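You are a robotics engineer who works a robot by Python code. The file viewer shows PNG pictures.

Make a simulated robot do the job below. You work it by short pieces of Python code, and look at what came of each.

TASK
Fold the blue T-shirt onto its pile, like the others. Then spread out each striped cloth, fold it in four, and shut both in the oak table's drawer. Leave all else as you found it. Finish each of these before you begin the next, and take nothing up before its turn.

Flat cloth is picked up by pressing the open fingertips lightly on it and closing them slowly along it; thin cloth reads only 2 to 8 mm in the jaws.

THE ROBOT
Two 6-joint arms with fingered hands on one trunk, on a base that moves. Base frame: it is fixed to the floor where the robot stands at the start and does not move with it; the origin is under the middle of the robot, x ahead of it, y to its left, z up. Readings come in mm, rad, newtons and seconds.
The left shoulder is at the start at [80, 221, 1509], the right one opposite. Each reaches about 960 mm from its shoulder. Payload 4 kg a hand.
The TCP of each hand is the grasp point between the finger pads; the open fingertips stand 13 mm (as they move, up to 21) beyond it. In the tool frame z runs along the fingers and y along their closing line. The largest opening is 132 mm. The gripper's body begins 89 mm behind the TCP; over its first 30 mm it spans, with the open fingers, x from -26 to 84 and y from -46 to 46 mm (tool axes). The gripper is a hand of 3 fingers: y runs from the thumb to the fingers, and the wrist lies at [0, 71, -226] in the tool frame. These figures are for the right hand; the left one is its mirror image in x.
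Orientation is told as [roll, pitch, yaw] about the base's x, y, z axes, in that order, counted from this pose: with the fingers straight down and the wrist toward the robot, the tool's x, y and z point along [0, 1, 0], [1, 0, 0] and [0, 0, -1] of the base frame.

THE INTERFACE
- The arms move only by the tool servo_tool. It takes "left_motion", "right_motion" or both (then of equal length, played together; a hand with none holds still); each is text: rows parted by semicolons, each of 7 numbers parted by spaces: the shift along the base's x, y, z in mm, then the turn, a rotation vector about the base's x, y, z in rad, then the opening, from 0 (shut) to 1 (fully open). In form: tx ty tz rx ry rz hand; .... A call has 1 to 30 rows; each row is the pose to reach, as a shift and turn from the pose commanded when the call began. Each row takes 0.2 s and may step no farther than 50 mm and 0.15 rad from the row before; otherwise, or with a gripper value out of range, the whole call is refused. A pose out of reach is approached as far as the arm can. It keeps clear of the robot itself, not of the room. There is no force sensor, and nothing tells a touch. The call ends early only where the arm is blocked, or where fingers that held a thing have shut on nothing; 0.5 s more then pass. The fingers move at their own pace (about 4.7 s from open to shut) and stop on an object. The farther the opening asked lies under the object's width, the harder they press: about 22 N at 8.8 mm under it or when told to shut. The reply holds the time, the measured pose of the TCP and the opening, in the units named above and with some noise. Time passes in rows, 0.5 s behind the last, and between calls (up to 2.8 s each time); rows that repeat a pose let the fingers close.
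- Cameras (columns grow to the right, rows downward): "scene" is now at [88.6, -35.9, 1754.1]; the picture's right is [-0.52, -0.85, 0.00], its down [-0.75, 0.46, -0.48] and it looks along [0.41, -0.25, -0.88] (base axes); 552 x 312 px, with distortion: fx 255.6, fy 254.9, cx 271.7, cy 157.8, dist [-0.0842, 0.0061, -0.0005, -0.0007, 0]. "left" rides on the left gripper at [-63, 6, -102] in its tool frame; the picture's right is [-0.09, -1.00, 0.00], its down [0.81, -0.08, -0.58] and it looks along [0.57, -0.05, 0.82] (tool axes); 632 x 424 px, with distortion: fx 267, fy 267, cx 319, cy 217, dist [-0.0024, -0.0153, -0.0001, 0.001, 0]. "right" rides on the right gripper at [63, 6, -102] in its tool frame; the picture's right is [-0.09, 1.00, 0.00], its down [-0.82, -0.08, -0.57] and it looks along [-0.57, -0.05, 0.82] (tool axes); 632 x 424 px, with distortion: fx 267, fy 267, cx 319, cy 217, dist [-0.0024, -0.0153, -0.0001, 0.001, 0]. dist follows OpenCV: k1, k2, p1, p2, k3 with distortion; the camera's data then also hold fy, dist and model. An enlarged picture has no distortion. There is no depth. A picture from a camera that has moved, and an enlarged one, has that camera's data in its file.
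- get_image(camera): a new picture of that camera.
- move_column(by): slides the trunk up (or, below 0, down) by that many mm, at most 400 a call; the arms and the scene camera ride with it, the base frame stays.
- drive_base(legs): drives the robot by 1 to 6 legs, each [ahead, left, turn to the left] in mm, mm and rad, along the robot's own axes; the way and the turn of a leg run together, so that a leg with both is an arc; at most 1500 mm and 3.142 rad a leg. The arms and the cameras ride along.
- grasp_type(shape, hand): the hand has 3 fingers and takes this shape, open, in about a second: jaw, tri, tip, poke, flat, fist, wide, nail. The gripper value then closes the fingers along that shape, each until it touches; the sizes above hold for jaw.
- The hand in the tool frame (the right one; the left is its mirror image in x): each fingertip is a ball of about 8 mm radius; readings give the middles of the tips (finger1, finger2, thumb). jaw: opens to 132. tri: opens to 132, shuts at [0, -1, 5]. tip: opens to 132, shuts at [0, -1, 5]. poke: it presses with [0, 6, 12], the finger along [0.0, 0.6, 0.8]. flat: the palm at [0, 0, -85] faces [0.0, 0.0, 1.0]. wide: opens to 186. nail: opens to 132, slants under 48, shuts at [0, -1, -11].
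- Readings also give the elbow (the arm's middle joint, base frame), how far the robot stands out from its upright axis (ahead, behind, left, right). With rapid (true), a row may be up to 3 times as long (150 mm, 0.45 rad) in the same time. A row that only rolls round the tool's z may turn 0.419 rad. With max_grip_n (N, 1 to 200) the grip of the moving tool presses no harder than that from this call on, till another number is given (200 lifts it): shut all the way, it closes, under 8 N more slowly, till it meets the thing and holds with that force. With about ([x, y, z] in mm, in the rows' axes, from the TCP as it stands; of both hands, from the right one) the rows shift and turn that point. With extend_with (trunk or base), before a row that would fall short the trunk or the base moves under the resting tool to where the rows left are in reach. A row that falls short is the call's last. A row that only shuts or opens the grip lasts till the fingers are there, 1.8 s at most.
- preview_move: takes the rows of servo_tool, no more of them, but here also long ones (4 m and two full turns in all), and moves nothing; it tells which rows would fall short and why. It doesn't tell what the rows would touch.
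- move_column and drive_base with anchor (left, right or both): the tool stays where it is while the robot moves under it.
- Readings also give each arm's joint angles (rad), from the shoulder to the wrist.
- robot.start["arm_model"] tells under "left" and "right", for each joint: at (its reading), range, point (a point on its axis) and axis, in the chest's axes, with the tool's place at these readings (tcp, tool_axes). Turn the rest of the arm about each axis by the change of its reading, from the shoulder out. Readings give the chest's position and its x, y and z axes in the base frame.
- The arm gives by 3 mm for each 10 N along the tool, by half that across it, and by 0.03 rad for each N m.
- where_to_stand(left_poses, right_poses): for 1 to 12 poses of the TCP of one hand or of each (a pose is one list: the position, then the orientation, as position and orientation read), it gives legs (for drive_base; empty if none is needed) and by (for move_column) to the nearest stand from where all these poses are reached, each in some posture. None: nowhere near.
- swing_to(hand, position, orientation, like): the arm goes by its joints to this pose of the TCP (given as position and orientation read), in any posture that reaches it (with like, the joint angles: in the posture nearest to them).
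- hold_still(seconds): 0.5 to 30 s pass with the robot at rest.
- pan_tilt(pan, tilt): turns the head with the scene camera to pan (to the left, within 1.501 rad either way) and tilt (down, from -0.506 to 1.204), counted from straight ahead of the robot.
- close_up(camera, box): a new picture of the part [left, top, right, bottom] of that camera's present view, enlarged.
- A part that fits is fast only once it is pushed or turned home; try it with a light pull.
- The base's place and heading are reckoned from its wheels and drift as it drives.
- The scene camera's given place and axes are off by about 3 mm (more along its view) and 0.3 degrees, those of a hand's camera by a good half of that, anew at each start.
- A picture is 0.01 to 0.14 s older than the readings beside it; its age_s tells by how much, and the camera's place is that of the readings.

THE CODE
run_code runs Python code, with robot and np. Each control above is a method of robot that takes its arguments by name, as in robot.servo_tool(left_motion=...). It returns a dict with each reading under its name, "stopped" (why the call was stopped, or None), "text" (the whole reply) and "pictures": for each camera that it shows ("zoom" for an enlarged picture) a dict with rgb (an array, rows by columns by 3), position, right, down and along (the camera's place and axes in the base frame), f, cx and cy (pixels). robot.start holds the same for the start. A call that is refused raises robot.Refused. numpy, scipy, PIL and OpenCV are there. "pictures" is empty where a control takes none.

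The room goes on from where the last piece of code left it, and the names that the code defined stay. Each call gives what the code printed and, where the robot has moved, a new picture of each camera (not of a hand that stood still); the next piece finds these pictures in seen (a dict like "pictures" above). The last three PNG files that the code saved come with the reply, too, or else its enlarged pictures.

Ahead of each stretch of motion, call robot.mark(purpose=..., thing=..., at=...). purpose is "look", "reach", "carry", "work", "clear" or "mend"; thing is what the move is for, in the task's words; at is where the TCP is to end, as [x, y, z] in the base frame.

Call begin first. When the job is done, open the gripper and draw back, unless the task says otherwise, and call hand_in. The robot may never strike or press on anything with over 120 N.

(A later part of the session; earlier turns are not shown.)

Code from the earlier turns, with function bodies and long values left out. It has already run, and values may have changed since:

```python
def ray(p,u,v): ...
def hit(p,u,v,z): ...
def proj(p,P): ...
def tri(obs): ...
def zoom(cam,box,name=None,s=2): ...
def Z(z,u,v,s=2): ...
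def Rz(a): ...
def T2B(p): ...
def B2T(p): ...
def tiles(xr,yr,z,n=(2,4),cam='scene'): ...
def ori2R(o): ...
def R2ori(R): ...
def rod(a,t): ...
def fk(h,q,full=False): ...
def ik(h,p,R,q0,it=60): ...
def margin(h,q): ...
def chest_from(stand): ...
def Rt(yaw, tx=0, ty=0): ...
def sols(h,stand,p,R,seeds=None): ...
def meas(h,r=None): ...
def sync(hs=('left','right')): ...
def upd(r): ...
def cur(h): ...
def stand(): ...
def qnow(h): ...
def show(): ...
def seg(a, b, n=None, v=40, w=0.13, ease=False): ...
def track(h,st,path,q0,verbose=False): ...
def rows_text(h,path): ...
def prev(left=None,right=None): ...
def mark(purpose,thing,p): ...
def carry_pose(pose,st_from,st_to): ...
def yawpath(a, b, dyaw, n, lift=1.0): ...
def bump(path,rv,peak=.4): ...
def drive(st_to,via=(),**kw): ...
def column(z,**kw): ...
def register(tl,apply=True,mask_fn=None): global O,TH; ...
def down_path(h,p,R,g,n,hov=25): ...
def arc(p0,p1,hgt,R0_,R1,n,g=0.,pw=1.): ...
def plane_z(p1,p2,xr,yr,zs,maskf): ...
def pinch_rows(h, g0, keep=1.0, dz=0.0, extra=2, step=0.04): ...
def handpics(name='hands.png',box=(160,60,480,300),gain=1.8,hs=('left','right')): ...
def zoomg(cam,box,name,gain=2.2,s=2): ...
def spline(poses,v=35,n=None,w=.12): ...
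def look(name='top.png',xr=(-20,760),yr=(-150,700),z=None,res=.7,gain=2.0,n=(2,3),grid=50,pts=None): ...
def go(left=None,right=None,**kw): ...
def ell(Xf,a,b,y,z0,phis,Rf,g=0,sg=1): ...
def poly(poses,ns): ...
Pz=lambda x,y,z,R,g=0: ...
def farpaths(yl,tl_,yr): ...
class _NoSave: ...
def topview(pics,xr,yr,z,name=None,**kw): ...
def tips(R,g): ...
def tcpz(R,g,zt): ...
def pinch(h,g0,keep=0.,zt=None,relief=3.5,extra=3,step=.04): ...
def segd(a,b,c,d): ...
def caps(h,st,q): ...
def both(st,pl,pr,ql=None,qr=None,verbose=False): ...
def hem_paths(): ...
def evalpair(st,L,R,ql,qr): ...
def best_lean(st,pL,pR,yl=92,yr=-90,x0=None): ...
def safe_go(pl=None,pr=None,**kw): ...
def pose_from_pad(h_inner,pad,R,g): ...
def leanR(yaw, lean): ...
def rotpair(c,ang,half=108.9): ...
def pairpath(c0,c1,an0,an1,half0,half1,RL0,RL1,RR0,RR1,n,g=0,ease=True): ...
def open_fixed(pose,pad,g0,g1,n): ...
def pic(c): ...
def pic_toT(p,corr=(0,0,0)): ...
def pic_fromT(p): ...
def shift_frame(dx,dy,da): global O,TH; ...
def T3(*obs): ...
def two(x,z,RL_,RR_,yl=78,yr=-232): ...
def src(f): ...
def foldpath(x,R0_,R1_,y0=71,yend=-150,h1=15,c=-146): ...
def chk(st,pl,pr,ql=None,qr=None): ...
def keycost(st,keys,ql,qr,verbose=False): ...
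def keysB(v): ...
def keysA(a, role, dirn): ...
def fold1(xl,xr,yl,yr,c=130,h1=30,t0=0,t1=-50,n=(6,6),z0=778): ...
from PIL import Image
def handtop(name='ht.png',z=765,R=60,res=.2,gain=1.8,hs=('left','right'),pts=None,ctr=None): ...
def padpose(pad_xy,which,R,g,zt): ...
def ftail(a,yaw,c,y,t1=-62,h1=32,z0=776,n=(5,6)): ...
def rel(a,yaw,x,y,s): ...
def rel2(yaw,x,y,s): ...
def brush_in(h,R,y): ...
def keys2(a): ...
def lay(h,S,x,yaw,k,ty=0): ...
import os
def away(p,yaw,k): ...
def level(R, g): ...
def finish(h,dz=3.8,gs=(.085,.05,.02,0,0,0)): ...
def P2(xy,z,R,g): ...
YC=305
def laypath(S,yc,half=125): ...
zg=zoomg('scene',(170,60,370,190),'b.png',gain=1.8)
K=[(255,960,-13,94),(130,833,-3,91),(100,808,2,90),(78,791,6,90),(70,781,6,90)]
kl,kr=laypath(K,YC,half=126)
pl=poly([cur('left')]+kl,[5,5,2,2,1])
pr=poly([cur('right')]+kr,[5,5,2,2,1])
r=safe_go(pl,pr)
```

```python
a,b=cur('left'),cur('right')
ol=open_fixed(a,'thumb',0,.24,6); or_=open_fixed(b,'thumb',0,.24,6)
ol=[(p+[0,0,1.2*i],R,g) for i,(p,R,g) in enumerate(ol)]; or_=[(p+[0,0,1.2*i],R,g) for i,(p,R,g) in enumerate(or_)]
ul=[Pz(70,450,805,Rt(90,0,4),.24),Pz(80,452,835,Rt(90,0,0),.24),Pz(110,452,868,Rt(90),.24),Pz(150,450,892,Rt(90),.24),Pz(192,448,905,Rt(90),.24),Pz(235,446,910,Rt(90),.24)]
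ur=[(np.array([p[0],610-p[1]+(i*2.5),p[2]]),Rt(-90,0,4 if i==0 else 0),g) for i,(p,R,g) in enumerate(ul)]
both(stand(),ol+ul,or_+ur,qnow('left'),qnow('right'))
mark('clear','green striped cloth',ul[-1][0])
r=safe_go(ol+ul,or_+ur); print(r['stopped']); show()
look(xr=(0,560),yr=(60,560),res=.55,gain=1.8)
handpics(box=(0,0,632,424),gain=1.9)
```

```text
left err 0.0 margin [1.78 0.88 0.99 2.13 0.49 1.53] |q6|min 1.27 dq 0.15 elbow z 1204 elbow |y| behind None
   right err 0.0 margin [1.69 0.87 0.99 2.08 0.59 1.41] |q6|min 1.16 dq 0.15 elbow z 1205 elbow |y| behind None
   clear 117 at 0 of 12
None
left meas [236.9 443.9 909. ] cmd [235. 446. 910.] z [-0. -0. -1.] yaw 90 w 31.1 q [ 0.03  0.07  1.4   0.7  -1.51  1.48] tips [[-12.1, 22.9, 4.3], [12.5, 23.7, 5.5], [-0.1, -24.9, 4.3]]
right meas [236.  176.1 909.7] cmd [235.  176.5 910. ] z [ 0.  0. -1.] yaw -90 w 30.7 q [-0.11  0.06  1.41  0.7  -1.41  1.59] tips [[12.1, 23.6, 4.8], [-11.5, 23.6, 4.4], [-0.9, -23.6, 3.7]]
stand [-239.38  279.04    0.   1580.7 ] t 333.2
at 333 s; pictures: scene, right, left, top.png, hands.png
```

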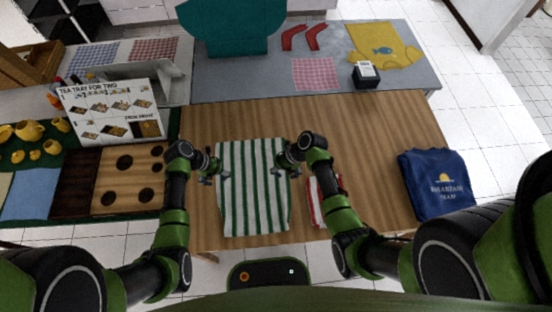

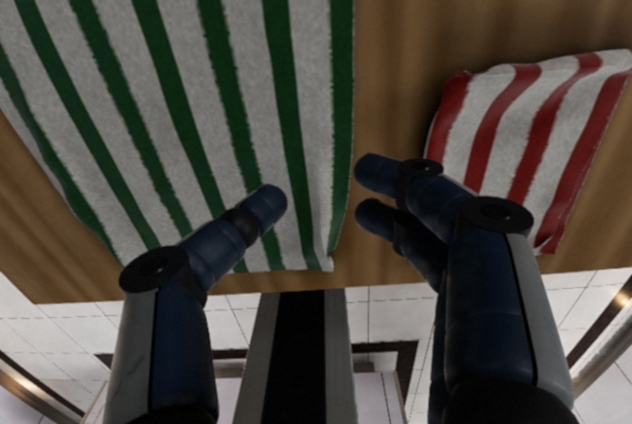

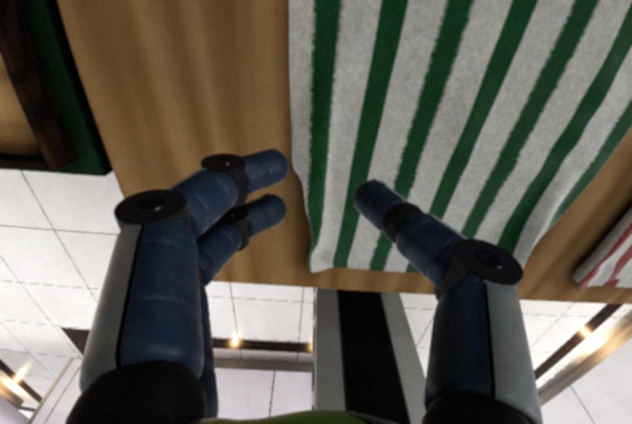

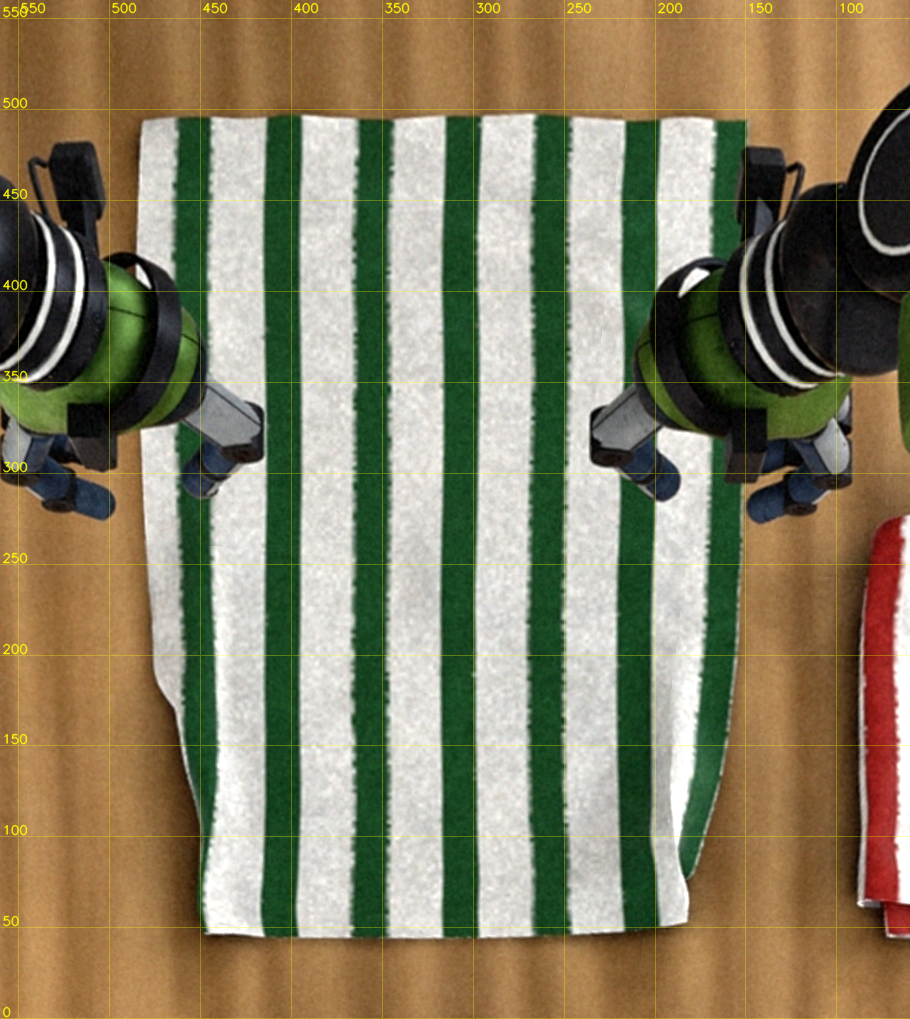

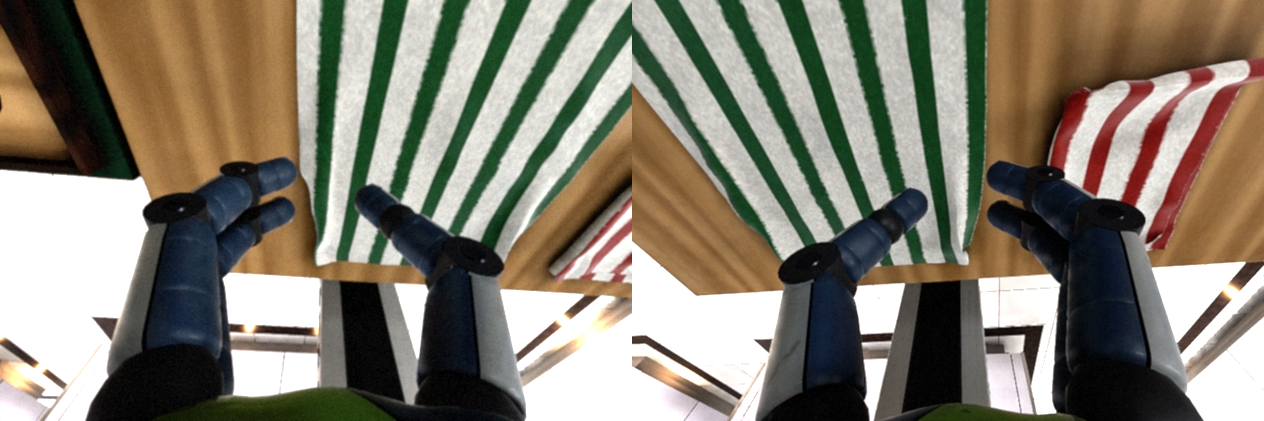

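```python
s0=stand()
def f1path(yl,yr,awl,awr,tend=-35):
    K=[(270,776,0),(300,870,-4),(365,1005,-10),(300,965,-16),(240,935,-22),(85,790,tend),(35,800,tend+8)]
    return ([Pz(x,yl,z,Rt(awl,0,t)) for x,z,t in K],[Pz(x,yr,z,Rt(-awr,0,t)) for x,z,t in K])
for Y in (279,305):
  for zc in (1380,1430,1480):
    for aw in((158,150),(163,157)):
        kl,kr=f1path(448,176,*aw)
        pl=[cur('left')]+seg(Pz(236,446,830,Rt(90)),kl[0],8)+poly(kl,[3]*6); pr=[cur('right')]+seg(Pz(236,176,830,Rt(-90)),kr[0],8)+poly(kr,[3]*6)
        print(Y,zc,aw); both((s0[0],Y,0,zc),pl[1:],pr[1:],qnow('left'),qnow('right'))
```

```text
279 1380 (158, 150)
   left err 0.0 margin [1.23 0.26 0.28 0.93 0.33 0.15] |q6|min 0.15 dq 1.02 elbow z 1003 elbow |y| behind 243
   right err 513.0 margin [0.51 0.51 0.31 1.59 0.42 0.  ] |q6|min 0.43 dq 0.74 elbow z 1004 elbow |y| behind 270
   clear 119 at 22 of 26
279 1380 (163, 157)
   left err 593.6 margin [0.58 0.43 0.28 1.53 0.33 0.  ] |q6|min 0.28 dq 1.14 elbow z 1003 elbow |y| behind 248
   right err 548.1 margin [0.5  0.55 0.31 1.58 0.42 0.  ] |q6|min 0.58 dq 0.57 elbow z 1004 elbow |y| behind 275
   clear 10 at 22 of 26
279 1430 (158, 150)
   left err 0.0 margin [1.23 0.32 0.4  1.23 0.44 0.18] |q6|min 0.16 dq 0.38 elbow z 1053 elbow |y| behind 243
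   right err 579.9 margin [0.45 0.58 0.43 1.5  0.53 0.  ] |q6|min 0.38 dq 0.73 elbow z 1054 elbow |y| behind 271
   clear 99 at 22 of 26
279 1430 (163, 157)
   left err 654.9 margin [0.51 0.5  0.4  1.46 0.44 0.  ] |q6|min 0.17 dq 0.99 elbow z 1053 elbow |y| behind 248
   right err 610.0 margin [0.45 0.62 0.43 1.5  0.54 0.  ] |q6|min 0.53 dq 0.71 elbow z 1054 elbow |y| behind 275
   clear -31 at 22 of 26
279 1480 (158, 150)
   left err 318.5 margin [1.53 0.38 0.53 1.73 0.55 0.  ] |q6|min 0.05 dq 4.79 elbow z 1103 elbow |y| behind 242
   right err 651.2 margin [0.39 0.64 0.56 1.43 0.64 0.  ] |q6|min 0.38 dq 1.04 elbow z 1104 elbow |y| behind None
   clear 74 at 22 of 26
279 1480 (163, 157)
   left err 720.4 margin [0.44 0.59 0.53 1.41 0.56 0.  ] |q6|min 0.33 dq 1.31 elbow z 1103 elbow |y| behind 246
   right err 678.3 margin [0.4  0.69 0.56 1.44 0.65 0.  ] |q6|min 0.41 dq 0.8 elbow z 1104 elbow |y| behind None
   clear -78 at 22 of 26
305 1380 (158, 150)
   left err 564.5 margin [0.54 0.46 0.29 1.55 0.37 0.  ] |q6|min 0.35 dq 0.88 elbow z 1003 elbow |y| behind 260
   right err 522.3 margin [0.55 0.44 0.29 1.57 0.37 0.  ] |q6|min 0.33 dq 1.16 elbow z 1004 elbow |y| behind 258
   clear 31 at 22 of 26
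305 1380 (163, 157)
   left err 584.6 margin [0.54 0.49 0.29 1.55 0.37 0.  ] |q6|min 0.48 dq 0.69 elbow z 1003 elbow |y| behind 265
   right err 557.0 margin [0.52 0.49 0.29 1.56 0.38 0.  ] |q6|min 0.4 dq 0.73 elbow z 1004 elbow |y| behind 264
   clear 11 at 22 of 26
305 1430 (158, 150)
   left err 627.3 margin [0.47 0.53 0.41 1.48 0.48 0.  ] |q6|min 0.33 dq 0.79 elbow z 1053 elbow |y| behind 261
   right err 591.4 margin [0.47 0.52 0.41 1.48 0.49 0.  ] |q6|min 0.2 dq 1.16 elbow z 1054 elbow |y| behind 258
   clear -10 at 22 of 26
305 1430 (163, 157)
   left err 644.7 margin [0.49 0.57 0.41 1.48 0.49 0.  ] |q6|min 0.48 dq 0.81 elbow z 1053 elbow |y| behind 265
   right err 619.8 margin [0.46 0.56 0.41 1.49 0.5  0.  ] |q6|min 0.41 dq 0.81 elbow z 1054 elbow |y| behind 264
   clear -31 at 22 of 26
305 1480 (158, 150)
   left err 694.6 margin [0.41 0.61 0.54 1.41 0.59 0.  ] |q6|min 0.34 dq 1.18 elbow z 1103 elbow |y| behind 259
   right err 662.4 margin [0.39 0.59 0.55 1.41 0.6  0.  ] |q6|min 0.25 dq 1.17 elbow z 1104 elbow |y| behind 256
   clear -56 at 22 of 26
305 1480 (163, 157)
   left err 710.4 margin [0.43 0.64 0.54 1.42 0.6  0.  ] |q6|min 0.35 dq 0.96 elbow z 1103 elbow |y| behind 263
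   right err 687.5 margin [0.4  0.63 0.55 1.42 0.61 0.  ] |q6|min 0.35 dq 1.08 elbow z 1104 elbow |y| behind 262
   clear -77 at 22 of 26
at 333 s; pictures: none, as the robot has not moved
```

```python
def f1path(yl,yr,al,ar,tend=28,x0=40):
    K=[(270,776,0,0),(155,895,0,1),(x0,1005,0,2),(x0+30,985,5,2),(x0+80,962,10,2),(x0+120,930,14,1),(x0+255,795,tend,0),(x0+305,805,tend-6,0)]
    return ([Pz(x,yl,z,Rt(al[k],0,t)) for x,z,t,k in K],[Pz(x,yr,z,Rt(-ar[k],0,t)) for x,z,t,k in K])
for Y in (279,300):
  for zc in (1420,1470,1520):
    for al,ar in(((162,158,152),(152,146,138)),((158,153,146),(156,150,143))):
        kl,kr=f1path(448,176,al,ar)
        pl=seg(Pz(236,446,830,Rt(90)),kl[0],8)+poly(kl,[3]*7); pr=seg(Pz(236,176,830,Rt(-90)),kr[0],8)+poly(kr,[3]*7)
        print(Y,zc,al,ar); both((s0[0],Y,0,zc),pl,pr,qnow('left'),qnow('right'))
```

```text
279 1420 (162, 158, 152) (152, 146, 138)
   left err 92.0 margin [1.72 0.57 0.   2.17 0.37 0.07] |q6|min 0.88 dq 0.4 elbow z 1043 elbow |y| behind 238
   right err 57.1 margin [1.43 0.67 0.   2.19 0.36 0.1 ] |q6|min 0.88 dq 0.42 elbow z 1044 elbow |y| behind 279
   clear 131 at 0 of 29
279 1420 (158, 153, 146) (156, 150, 143)
   left err 87.0 margin [1.77 0.58 0.   2.17 0.34 0.15] |q6|min 0.9 dq 0.41 elbow z 1043 elbow |y| behind 232
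   right err 59.4 margin [1.4  0.66 0.   2.19 0.38 0.01] |q6|min 0.87 dq 0.41 elbow z 1044 elbow |y| behind 285
   clear 131 at 0 of 29
279 1470 (162, 158, 152) (152, 146, 138)
   left err 0.7 margin [1.72 0.51 0.   2.17 0.52 0.1 ] |q6|min 0.73 dq 0.47 elbow z 1093 elbow |y| behind 236
   right err 0.0 margin [1.43 0.6  0.04 2.18 0.52 0.14] |q6|min 0.74 dq 0.5 elbow z 1094 elbow |y| behind 267
   clear 131 at 0 of 29
279 1470 (158, 153, 146) (156, 150, 143)
   left err 0.0 margin [1.77 0.52 0.   2.17 0.49 0.19] |q6|min 0.75 dq 0.47 elbow z 1093 elbow |y| behind 232
   right err 0.0 margin [1.4  0.59 0.04 2.18 0.54 0.03] |q6|min 0.72 dq 0.49 elbow z 1094 elbow |y| behind 272
   clear 131 at 0 of 29
279 1520 (162, 158, 152) (152, 146, 138)
   left err 0.0 margin [1.73 0.48 0.13 2.15 0.65 0.14] |q6|min 0.58 dq 0.63 elbow z 1143 elbow |y| behind 234
   right err 5.3 margin [1.43 0.56 0.13 2.15 0.66 0.18] |q6|min 0.58 dq 0.72 elbow z 1144 elbow |y| behind 262
   clear 131 at 0 of 29
279 1520 (158, 153, 146) (156, 150, 143)
   left err 0.0 margin [1.77 0.49 0.14 2.15 0.64 0.23] |q6|min 0.6 dq 0.64 elbow z 1143 elbow |y| behind 230
   right err 3.0 margin [1.4  0.56 0.16 2.15 0.69 0.05] |q6|min 0.56 dq 0.7 elbow z 1144 elbow |y| behind 267
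   clear 131 at 0 of 29
300 1420 (162, 158, 152) (152, 146, 138)
   left err 85.8 margin [1.58 0.59 0.   2.18 0.38 0.02] |q6|min 0.87 dq 0.41 elbow z 1043 elbow |y| behind 252
   right err 67.9 margin [1.56 0.64 0.   2.18 0.34 0.15] |q6|min 0.9 dq 0.41 elbow z 1044 elbow |y| behind 253
   clear 131 at 0 of 29
300 1420 (158, 153, 146) (156, 150, 143)
   left err 82.5 margin [1.63 0.6  0.   2.18 0.36 0.1 ] |q6|min 0.89 dq 0.41 elbow z 1043 elbow |y| behind 247
   right err 71.4 margin [1.52 0.63 0.   2.18 0.37 0.09] |q6|min 0.88 dq 0.41 elbow z 1044 elbow |y| behind 257
   clear 131 at 0 of 29
300 1470 (162, 158, 152) (152, 146, 138)
   left err 0.0 margin [1.58 0.53 0.01 2.17 0.54 0.04] |q6|min 0.72 dq 0.47 elbow z 1093 elbow |y| behind 248
   right err 0.0 margin [1.56 0.57 0.03 2.17 0.49 0.2 ] |q6|min 0.75 dq 0.49 elbow z 1094 elbow |y| behind 249
   clear 131 at 0 of 29
300 1470 (158, 153, 146) (156, 150, 143)
   left err 0.0 margin [1.63 0.54 0.01 2.17 0.51 0.13] |q6|min 0.74 dq 0.48 elbow z 1093 elbow |y| behind 244
   right err 0.0 margin [1.52 0.56 0.02 2.17 0.52 0.13] |q6|min 0.73 dq 0.48 elbow z 1094 elbow |y| behind 253
   clear 131 at 0 of 29
300 1520 (162, 158, 152) (152, 146, 138)
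   left err 0.0 margin [1.58 0.5  0.14 2.15 0.69 0.07] |q6|min 0.56 dq 0.64 elbow z 1143 elbow |y| behind 246
   right err 1.8 margin [1.55 0.54 0.14 2.15 0.64 0.24] |q6|min 0.6 dq 0.69 elbow z 1144 elbow |y| behind 252
   clear 131 at 0 of 29
300 1520 (158, 153, 146) (156, 150, 143)
   left err 0.0 margin [1.63 0.51 0.14 2.15 0.66 0.17] |q6|min 0.58 dq 0.65 elbow z 1143 elbow |y| behind 241
   right err 0.0 margin [1.52 0.53 0.16 2.15 0.67 0.17] |q6|min 0.57 dq 0.67 elbow z 1144 elbow |y| behind 256
   clear 131 at 0 of 29
at 333 s; pictures: none, as the robot has not moved
```

```python
ims=[]
for h in('left','right'):
    topview([pic(h)],(0,380),(100,520),762,'_t.png',res=.65,grid=20,gain=1.9)
    ims.append(np.array(Image.open('_t.png').convert('RGB')))
os.remove('_t.png'); Image.fromarray(np.hstack(ims)).save('ht.png')
```

```text
at 333 s; pictures: ht.png
```

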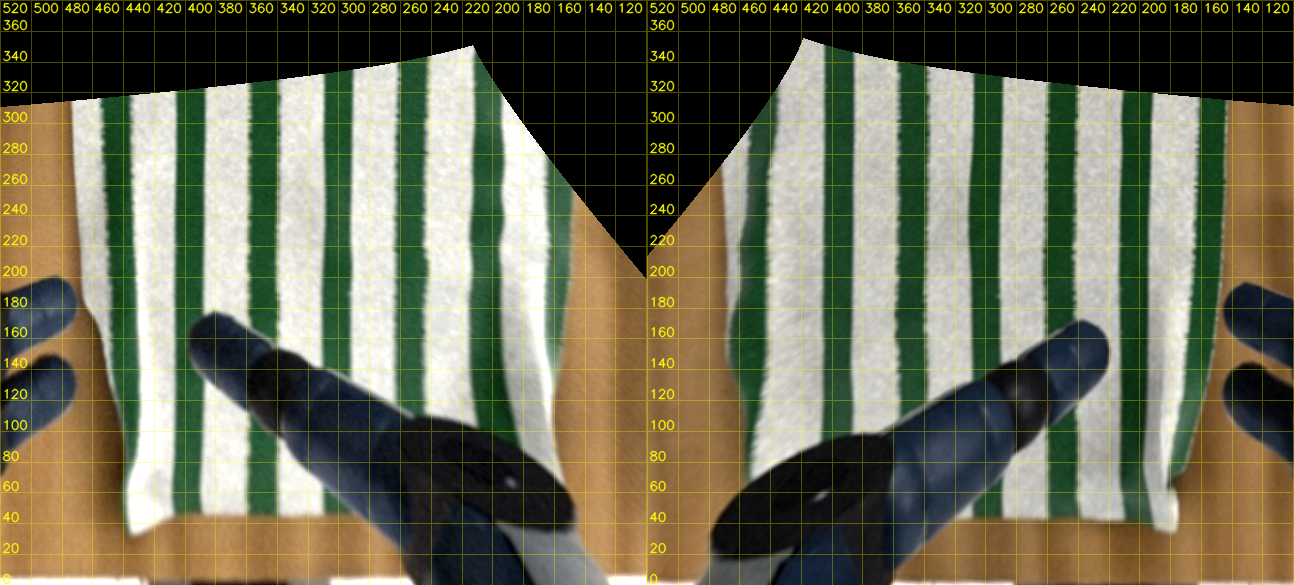

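```python
g0=.32; RL=level(Rt(161),g0); RR=level(Rt(-153),g0)
mark('reach','green striped cloth',(269,444,775))
a,b=cur('left'),cur('right')
pl=seg(a,Pz(269,444,895,RL,g0),10); pr=seg(b,Pz(269,174,895,RR,g0),10)
both(stand(),pl,pr,qnow('left'),qnow('right'))
s=stand(); zl=tcpz(RL,g0,767.0); zr=tcpz(RR,g0,767.0)
both((s[0],s[1],s[2],1490),[Pz(269,444,805,RL),Pz(269,444,zl,RL)],[Pz(269,174,805,RR),Pz(269,174,zr,RR)],qnow('left')+[0,0,0,0,0,1],qnow('right')+[0,0,0,0,0,1])
r=safe_go(pl,pr)
if r:
    column(1490); show()
    handtop(R=70,res=.24,gain=1.9)
```

```text
left err 0.0 margin [1.77 1.14 1.11 2.16 0.57 0.2 ] |q6|min 0.78 dq 0.19 elbow z 1205 elbow |y| behind None
   right err 0.0 margin [1.65 1.17 1.14 2.16 0.66 0.22] |q6|min 0.78 dq 0.17 elbow z 1207 elbow |y| behind None
   clear 130 at 0 of 10
   left err 0.0 margin [1.77 1.15 1.12 2.63 1.23 0.2 ] |q6|min 0.68 dq 0.13 elbow z 1115 elbow |y| behind None
   right err 0.0 margin [1.65 1.17 1.15 2.61 1.23 0.21] |q6|min 0.67 dq 0.14 elbow z 1116 elbow |y| behind None
   clear 178 at 0 of 2
left meas [269.7 442.2 804.3] cmd [269.7 442.2 804.3] z [-0.02  0.   -1.  ] yaw 161 w 41.8 q [-0.1  -0.01  1.45  0.22 -0.78  2.8 ] tips [[-12.4, 29.1, 5.0], [11.6, 29.1, 4.8], [-0.3, -30.1, 4.3]]
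right meas [269.  173.7 805.5] cmd [269.  173.7 805.5] z [-0.01 -0.01 -1.  ] yaw -153 w 41.8 q [-0.22  0.01  1.43  0.22 -0.78  2.79] tips [[12.0, 29.2, 4.8], [-11.7, 29.2, 4.8], [-0.7, -29.6, 4.6]]
stand [-239.16  279.02    0.   1489.5 ] t 338.1
at 338 s; pictures: scene, right, left, ht.png
```

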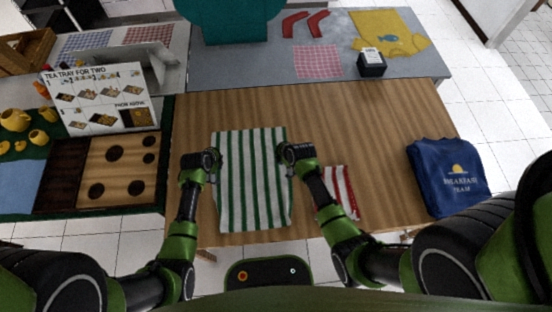

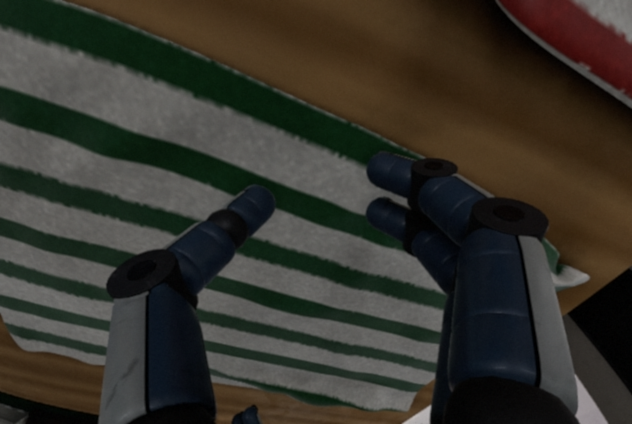

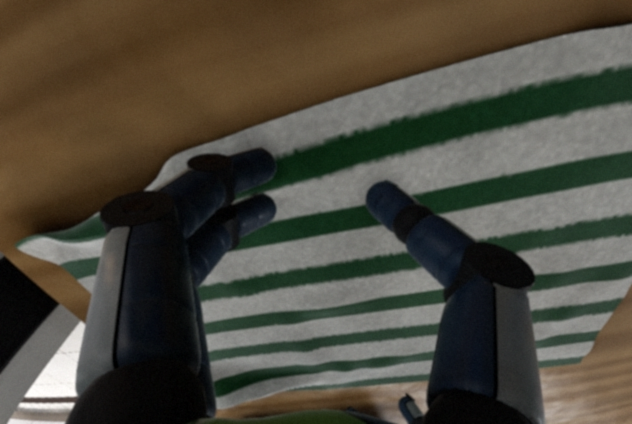

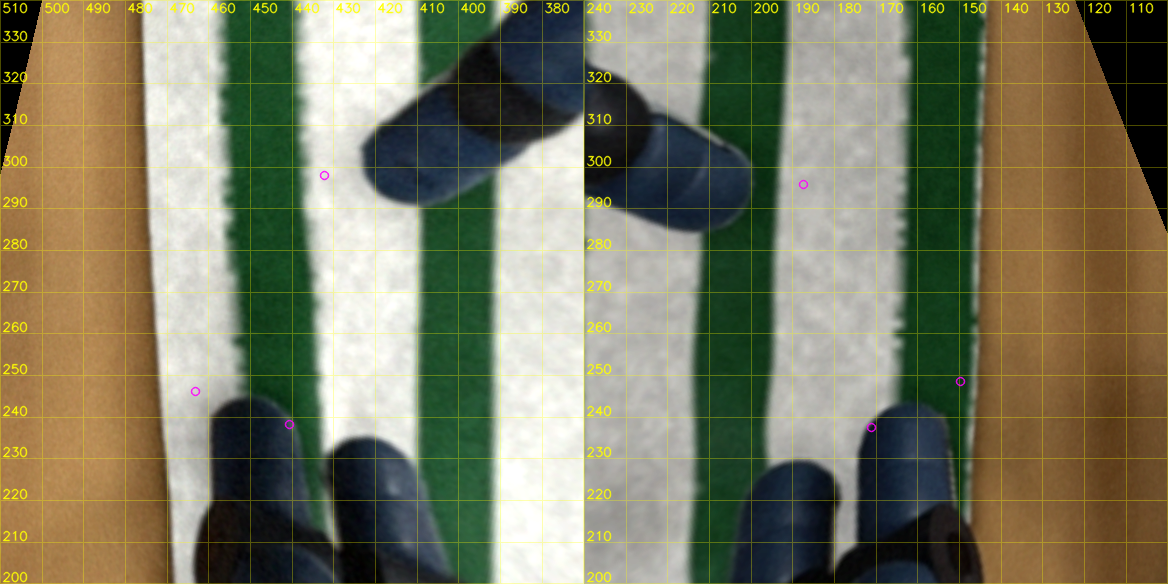

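```python
pl=down_path('left',(269.5,443,zl),RL,g0,4); pr=down_path('right',(269.5,176,zr),RR,g0,4)
r=safe_go(pl,pr); print(r['stopped']); show()
PL=pinch('left',g0,keep=0,relief=4); PR=pinch('right',g0,keep=0,relief=4)
r=go(PL[:5],PR[:5],max_grip_n=16); print(r['stopped']); show()
handpics(box=(160,60,480,300),gain=2.2)
look(xr=(0,560),yr=(60,560),res=.7,gain=1.8)
```

```text
None
left meas [268.9 442.7 774.5] cmd [269.5 443.  771.6] z [-0.01  0.01 -1.  ] yaw 161 w 42.2 q [-0.1   0.02  1.32  0.22 -0.68  2.79] tips [[-12.4, 29.1, 5.0], [11.6, 29.1, 4.8], [-0.3, -30.1, 4.3]]
right meas [269.4 176.2 775.1] cmd [269.5 176.  771.6] z [-0.01 -0.01 -1.  ] yaw -153 w 42.5 q [-0.23  0.05  1.29  0.24 -0.68  2.77] tips [[12.0, 29.2, 4.8], [-11.7, 29.2, 4.8], [0.1, -29.3, 3.7]]
stand [-242.25  278.69    0.   1490.1 ] t 339.5
None
left meas [268.9 442.7 772.6] cmd [269.5 443.  771.5] z [-0.01  0.01 -1.  ] yaw 161 w 11.8 q [-0.1   0.02  1.32  0.22 -0.68  2.79] tips [[-12.0, 8.5, 3.2], [11.7, 8.9, 2.9], [0.3, -9.6, 2.0]]
right meas [269.4 175.7 773.1] cmd [269.5 176.  771.5] z [-0.02 -0.01 -1.  ] yaw -153 w 11.5 q [-0.23  0.05  1.29  0.24 -0.68  2.77] tips [[11.5, 10.7, 3.3], [-11.5, 10.2, 2.1], [-0.2, -9.1, 2.0]]
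stand [-240.42  278.97    0.   1489.9 ] t 342.6
at 343 s; pictures: scene, right, left, hands.png, top.png
```

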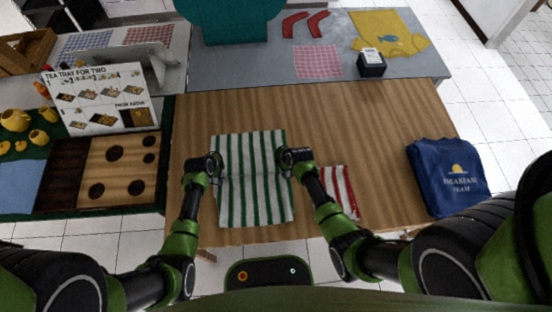

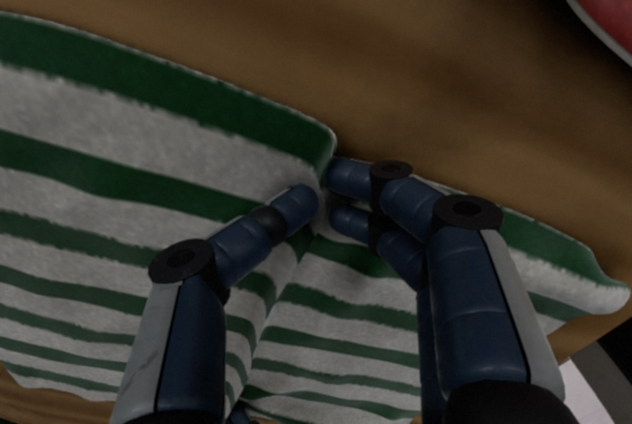

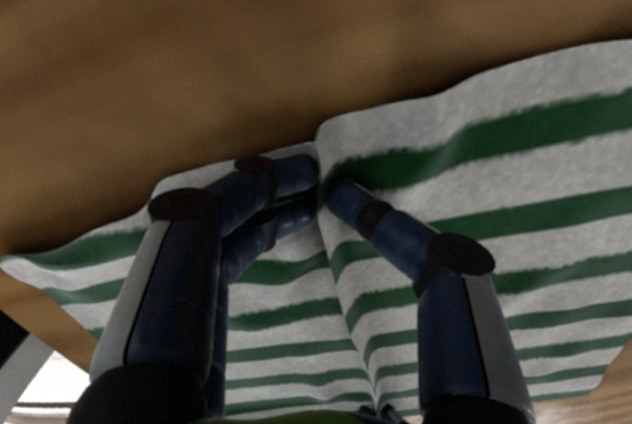

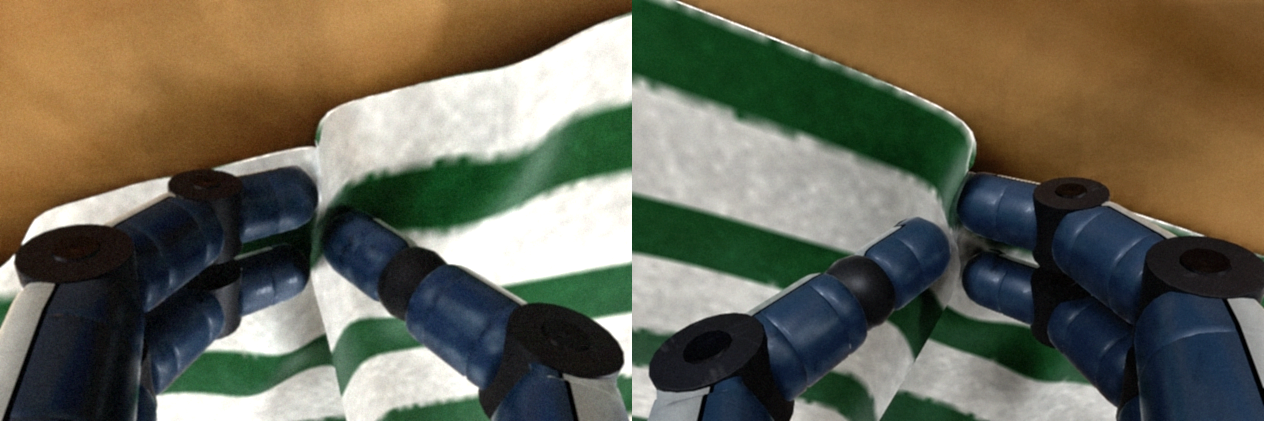

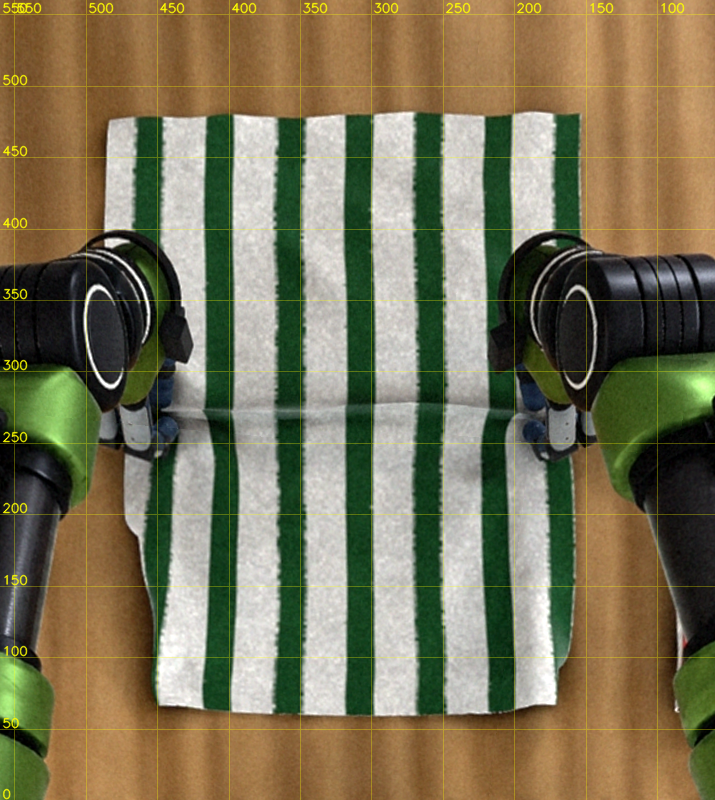

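```python
r=go(finish('left'),finish('right'),max_grip_n=16); print(r['stopped']); show()
mark('work','green striped cloth',(340,443,792))
a,b=cur('left'),cur('right')
pl=spline([a,Pz(245,443.5,820,Rt(160)),Pz(160,444,915,Rt(157)),Pz(88,444,992,Rt(153))],n=10); pr=spline([b,Pz(245,175.5,820,Rt(-152)),Pz(160,175,915,Rt(-147)),Pz(88,175,992,Rt(-142))],n=10)
both(stand(),pl,pr,qnow('left'),qnow('right'))
r=safe_go(pl,pr); 
if r: print(r['stopped']); show()
zg=zoomg('scene',(180,140,340,260),'a.png',gain=1.8)
handpics(box=(60,60,580,424),gain=2.2)
```

```text
None
left meas [269.1 442.2 775.2] cmd [269.5 443.  775.3] z [-0.02  0.01 -1.  ] yaw 161 w 7.4 q [-0.11  0.02  1.33  0.22 -0.69  2.79] tips [[-12.2, 6.7, 2.3], [12.2, 7.5, 3.3], [-0.1, -6.9, 1.8]]
right meas [269.1 175.9 774.4] cmd [269.5 176.  775.3] z [-0.02 -0.01 -1.  ] yaw -153 w 5.2 q [-0.23  0.05  1.29  0.23 -0.69  2.78] tips [[12.5, 7.1, 4.0], [-12.4, 7.9, 3.6], [-0.1, -4.7, 0.9]]
stand [-239.51  279.1     0.   1489.7 ] t 345.9
   left err 0.0 margin [1.73 0.65 0.17 2.64 0.77 0.19] |q6|min 0.76 dq 0.13 elbow z 1113 elbow |y| behind 239
   right err 0.0 margin [1.52 0.7  0.2  2.63 0.75 0.16] |q6|min 0.76 dq 0.13 elbow z 1113 elbow |y| behind 264
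   clear 171 at 9 of 10
None
left meas [ 87.8 443.2 991.8] cmd [ 88. 444. 992.] z [ 0.  0. -1.] yaw 153 w 7.4 q [-0.14 -0.5   2.4   0.22 -1.24  2.81] tips [[-12.2, 6.7, 2.3], [12.2, 7.5, 3.3], [-0.1, -6.9, 1.8]]
right meas [ 87.3 174.8 990.6] cmd [ 88. 175. 992.] z [-0.01  0.   -1.  ] yaw -142 w 5.2 q [-0.35 -0.45  2.37  0.2  -1.26  2.85] tips [[12.5, 7.1, 4.0], [-12.4, 7.9, 3.6], [-0.1, -4.7, 0.9]]
stand [-241.59  278.94    0.   1489.7 ] t 349.1
at 350 s; pictures: scene, right, left, a.png, hands.png
```

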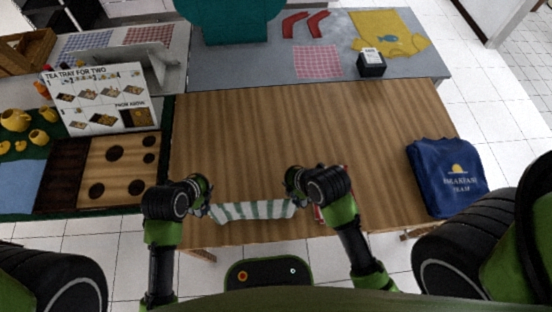

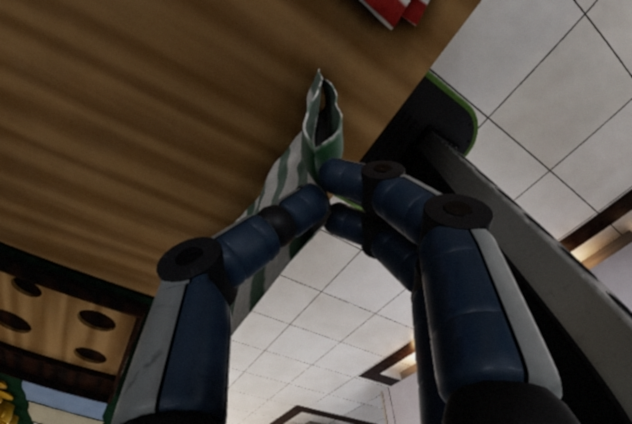

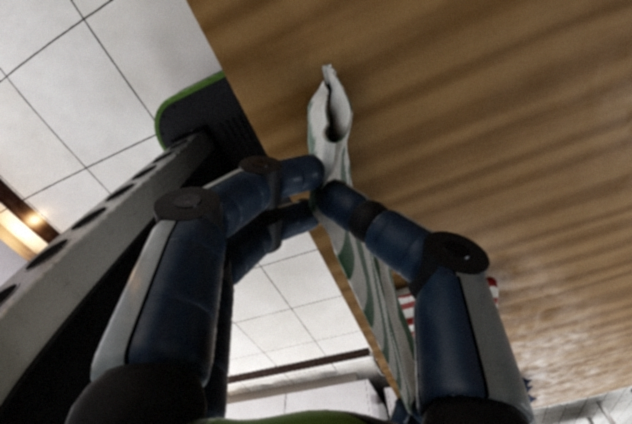

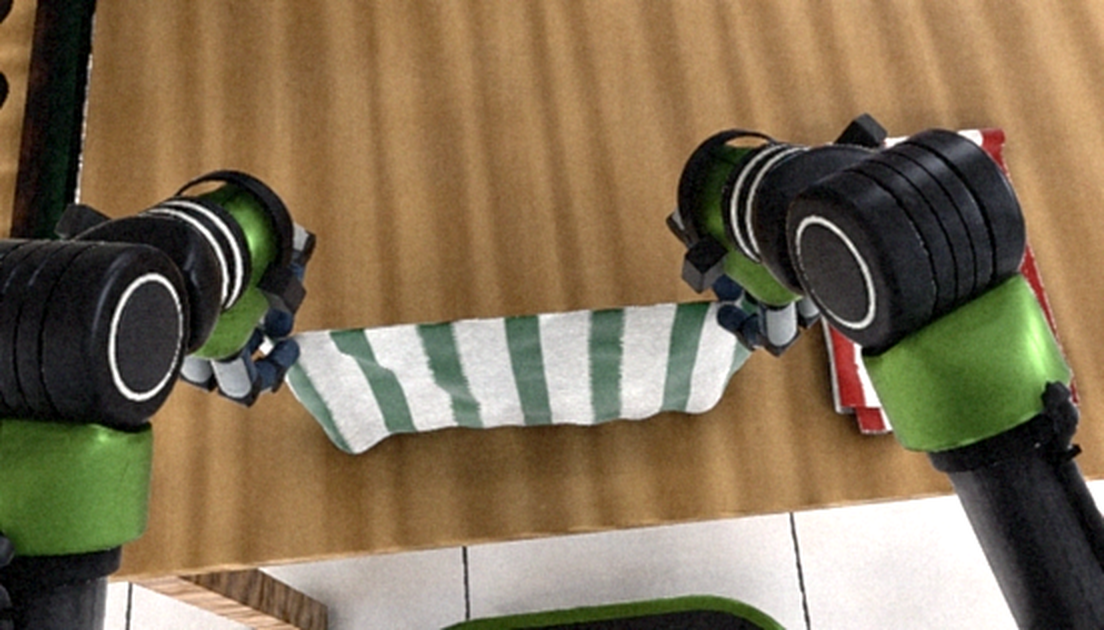

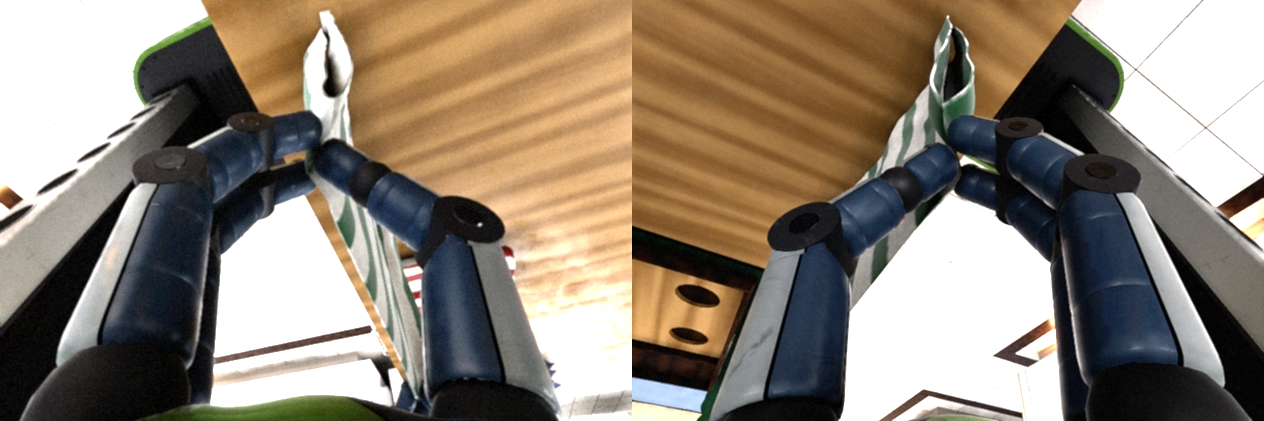

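```python
for h,(u,v) in(('left',(327,66)),('right',(320,69))):
    p=pic(h); print(h,[B2T(hit(p,u,v,z)).round().tolist() for z in(770,785,800)])
K=[(100,977,3,153,142),(122,968,6,154,143),(150,958,9,155,145),(178,945,12,157,147),(203,926,15,158,149)]
pl=[Pz(x,444,z,Rt(al,0,t)) for x,z,t,al,ar in K]; pr=[Pz(x,175,z,Rt(-ar,0,t)) for x,z,t,al,ar in K]
pl=poly([cur('left')]+pl,[1,1,2,1,1]); pr=poly([cur('right')]+pr,[1,1,2,1,1])
both(stand(),pl,pr,qnow('left'),qnow('right'))
r=safe_go(pl,pr); 
if r: print(r['stopped']); show()
zg=zoomg('scene',(180,130,340,250),'a.png',gain=1.8)
handpics(box=(120,20,520,320),gain=2.2)
```

```text
left [[107.0, 470.0, 770.0], [107.0, 471.0, 785.0], [108.0, 473.0, 800.0]]
right [[101.0, 150.0, 770.0], [102.0, 149.0, 785.0], [103.0, 148.0, 800.0]]
   left err 0.0 margin [1.74 0.72 0.24 2.62 0.6  0.12] |q6|min 1.29 dq 0.15 elbow z 1113 elbow |y| behind 237
   right err 0.0 margin [1.56 0.77 0.28 2.6  0.6  0.13] |q6|min 1.29 dq 0.14 elbow z 1113 elbow |y| behind None
   clear 171 at 0 of 6
None
left meas [202.7 443.1 925.6] cmd [203. 444. 926.] z [-0.26  0.   -0.96] yaw 158 w 7.4 q [-0.09 -0.05  1.87  0.2  -1.41  2.89] tips [[-12.2, 6.7, 2.3], [12.2, 7.5, 3.3], [-0.1, -6.9, 1.8]]
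right meas [202.3 174.5 924.8] cmd [203. 175. 926.] z [-0.27  0.   -0.96] yaw -148 w 5.2 q [-0.21 -0.02  1.83  0.26 -1.4   2.88] tips [[12.5, 7.1, 4.0], [-12.4, 7.9, 3.6], [-0.1, -4.7, 0.9]]
stand [-239.38  279.04    0.   1489.8 ] t 352.6
at 353 s; pictures: scene, right, left, a.png, hands.png
```

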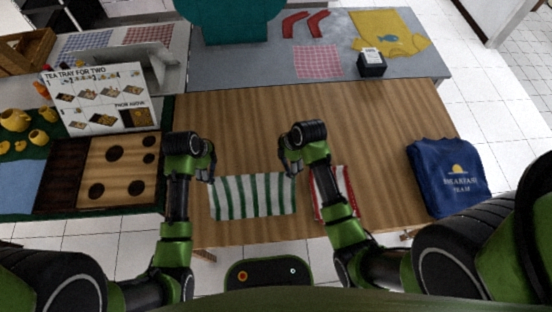

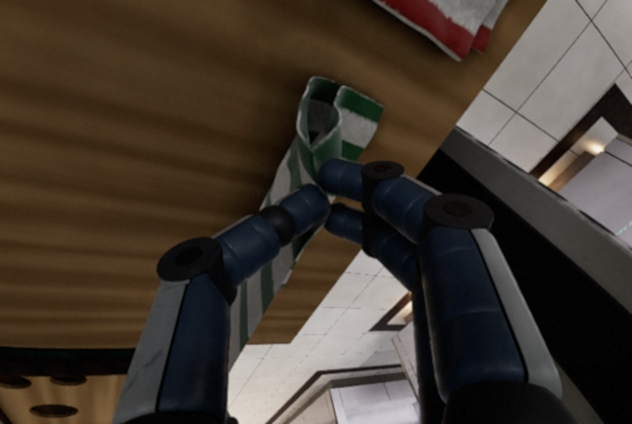

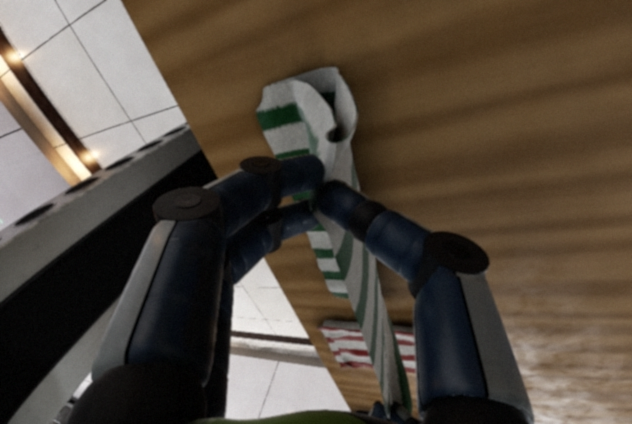

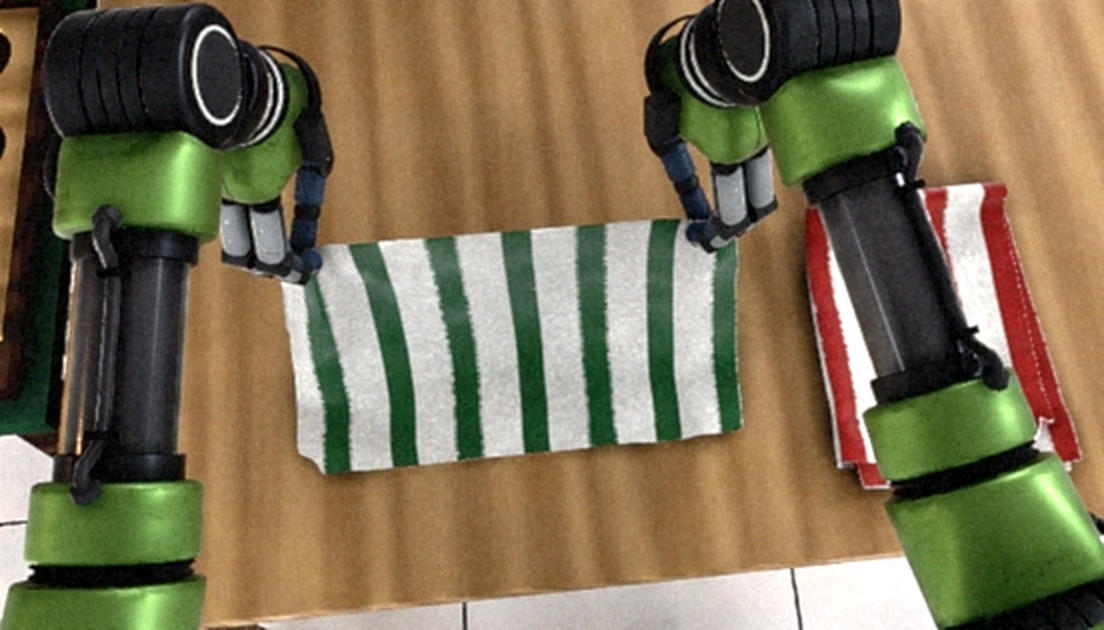

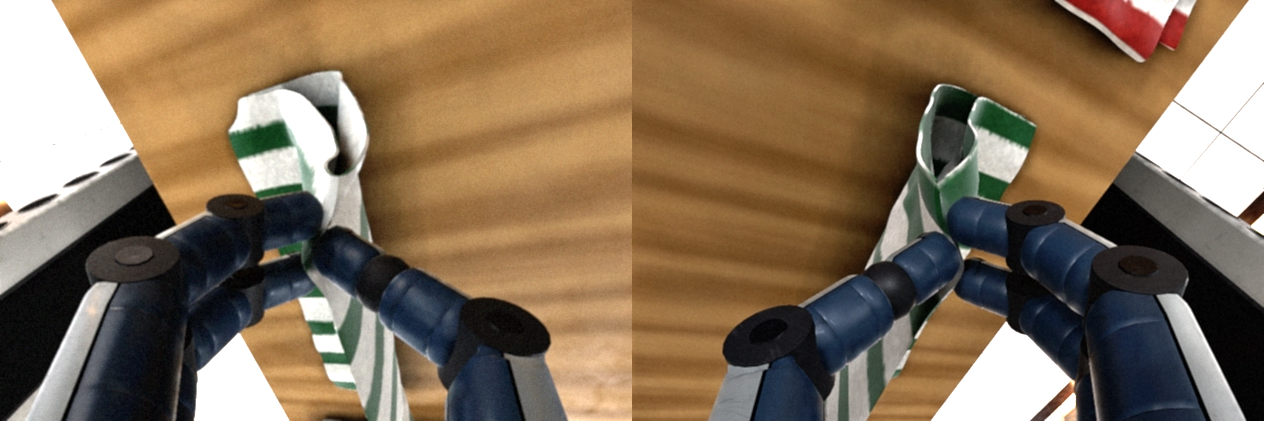

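```python
K=[(270,858,20,160,151),(318,808,24,160,152),(332,790,25,160,152)]
pl=poly([cur('left')]+[Pz(x,444,z,Rt(al,0,t)) for x,z,t,al,ar in K],[3,2,1]); pr=poly([cur('right')]+[Pz(x,175,z,Rt(-ar,0,t)) for x,z,t,al,ar in K],[3,2,1])
ol=open_fixed(pl[-1],'thumb',0,.18,4); or_=open_fixed(pr[-1],'thumb',0,.18,4)
A=[(12,0,22,.21),(28,2,16,.24),(42,14,9,.26),(46,42,3,.28),(40,78,0,.3),(28,112,0,.32)]
al=[Pz(ol[-1][0][0]+dx,ol[-1][0][1],ol[-1][0][2]+dz,Rt(160-i*i*.5,0,t),g) for i,(dx,dz,t,g) in enumerate(A)]
ar=[Pz(or_[-1][0][0]+dx,or_[-1][0][1],or_[-1][0][2]+dz,Rt(-152+i*i*.5,0,t),g) for i,(dx,dz,t,g) in enumerate(A)]
both(stand(),pl+ol+al,pr+or_+ar,qnow('left'),qnow('right'))
print(robot.preview_move(left_motion=rows_text('left',pl+ol+al),right_motion=rows_text('right',pr+or_+ar))['text'][:300])
r=safe_go(pl,pr)
if r:
    print(r['stopped']); mark('clear','green striped cloth',al[-1][0])
    r=safe_go(ol+al,or_+ar); show()
look(xr=(0,450),yr=(60,560),res=.5,gain=1.8)
```

```text
left err 0.0 margin [1.78 1.18 0.56 2.49 0.65 0.12] |q6|min 0.85 dq 0.29 elbow z 1116 elbow |y| behind None
   right err 0.0 margin [1.67 1.2  0.46 2.46 0.65 0.15] |q6|min 0.84 dq 0.33 elbow z 1118 elbow |y| behind None
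   clear 175 at 15 of 16
every row is in reach
left fingertips at the last pose, as now bent (base frame): [[1173.0, 267.0, 903.0], [1154.0, 253.0, 903.0], [1172.0, 249.0, 905.0]]
right fingertips at the last pose, as now bent (base frame): [[1064.0, -20.0, 901.0], [1057.0, 3.0, 902.0], [1073.0, -4.0, 904.0]]
None
left meas [350.  447.  906.1] cmd [349.9 448.1 906.7] z [ 0.    0.01 -1.  ] yaw 148 w 41.8 q [-0.04  0.18  1.51  0.37 -1.09  2.55] tips [[-12.2, 29.4, 4.3], [11.2, 29.0, 5.4], [-0.5, -30.1, 4.2]]
right meas [349.8 168.7 905.5] cmd [350.5 169.4 906.4] z [-0. -0. -1.] yaw -140 w 41.1 q [-0.14  0.21  1.48  0.39 -1.1   2.5 ] tips [[12.2, 29.0, 6.1], [-11.7, 29.0, 5.2], [0.0, -29.9, 3.8]]
stand [-238.53  279.05    0.   1489.7 ] t 358.3
at 358 s; pictures: scene, right, left, top.png
```

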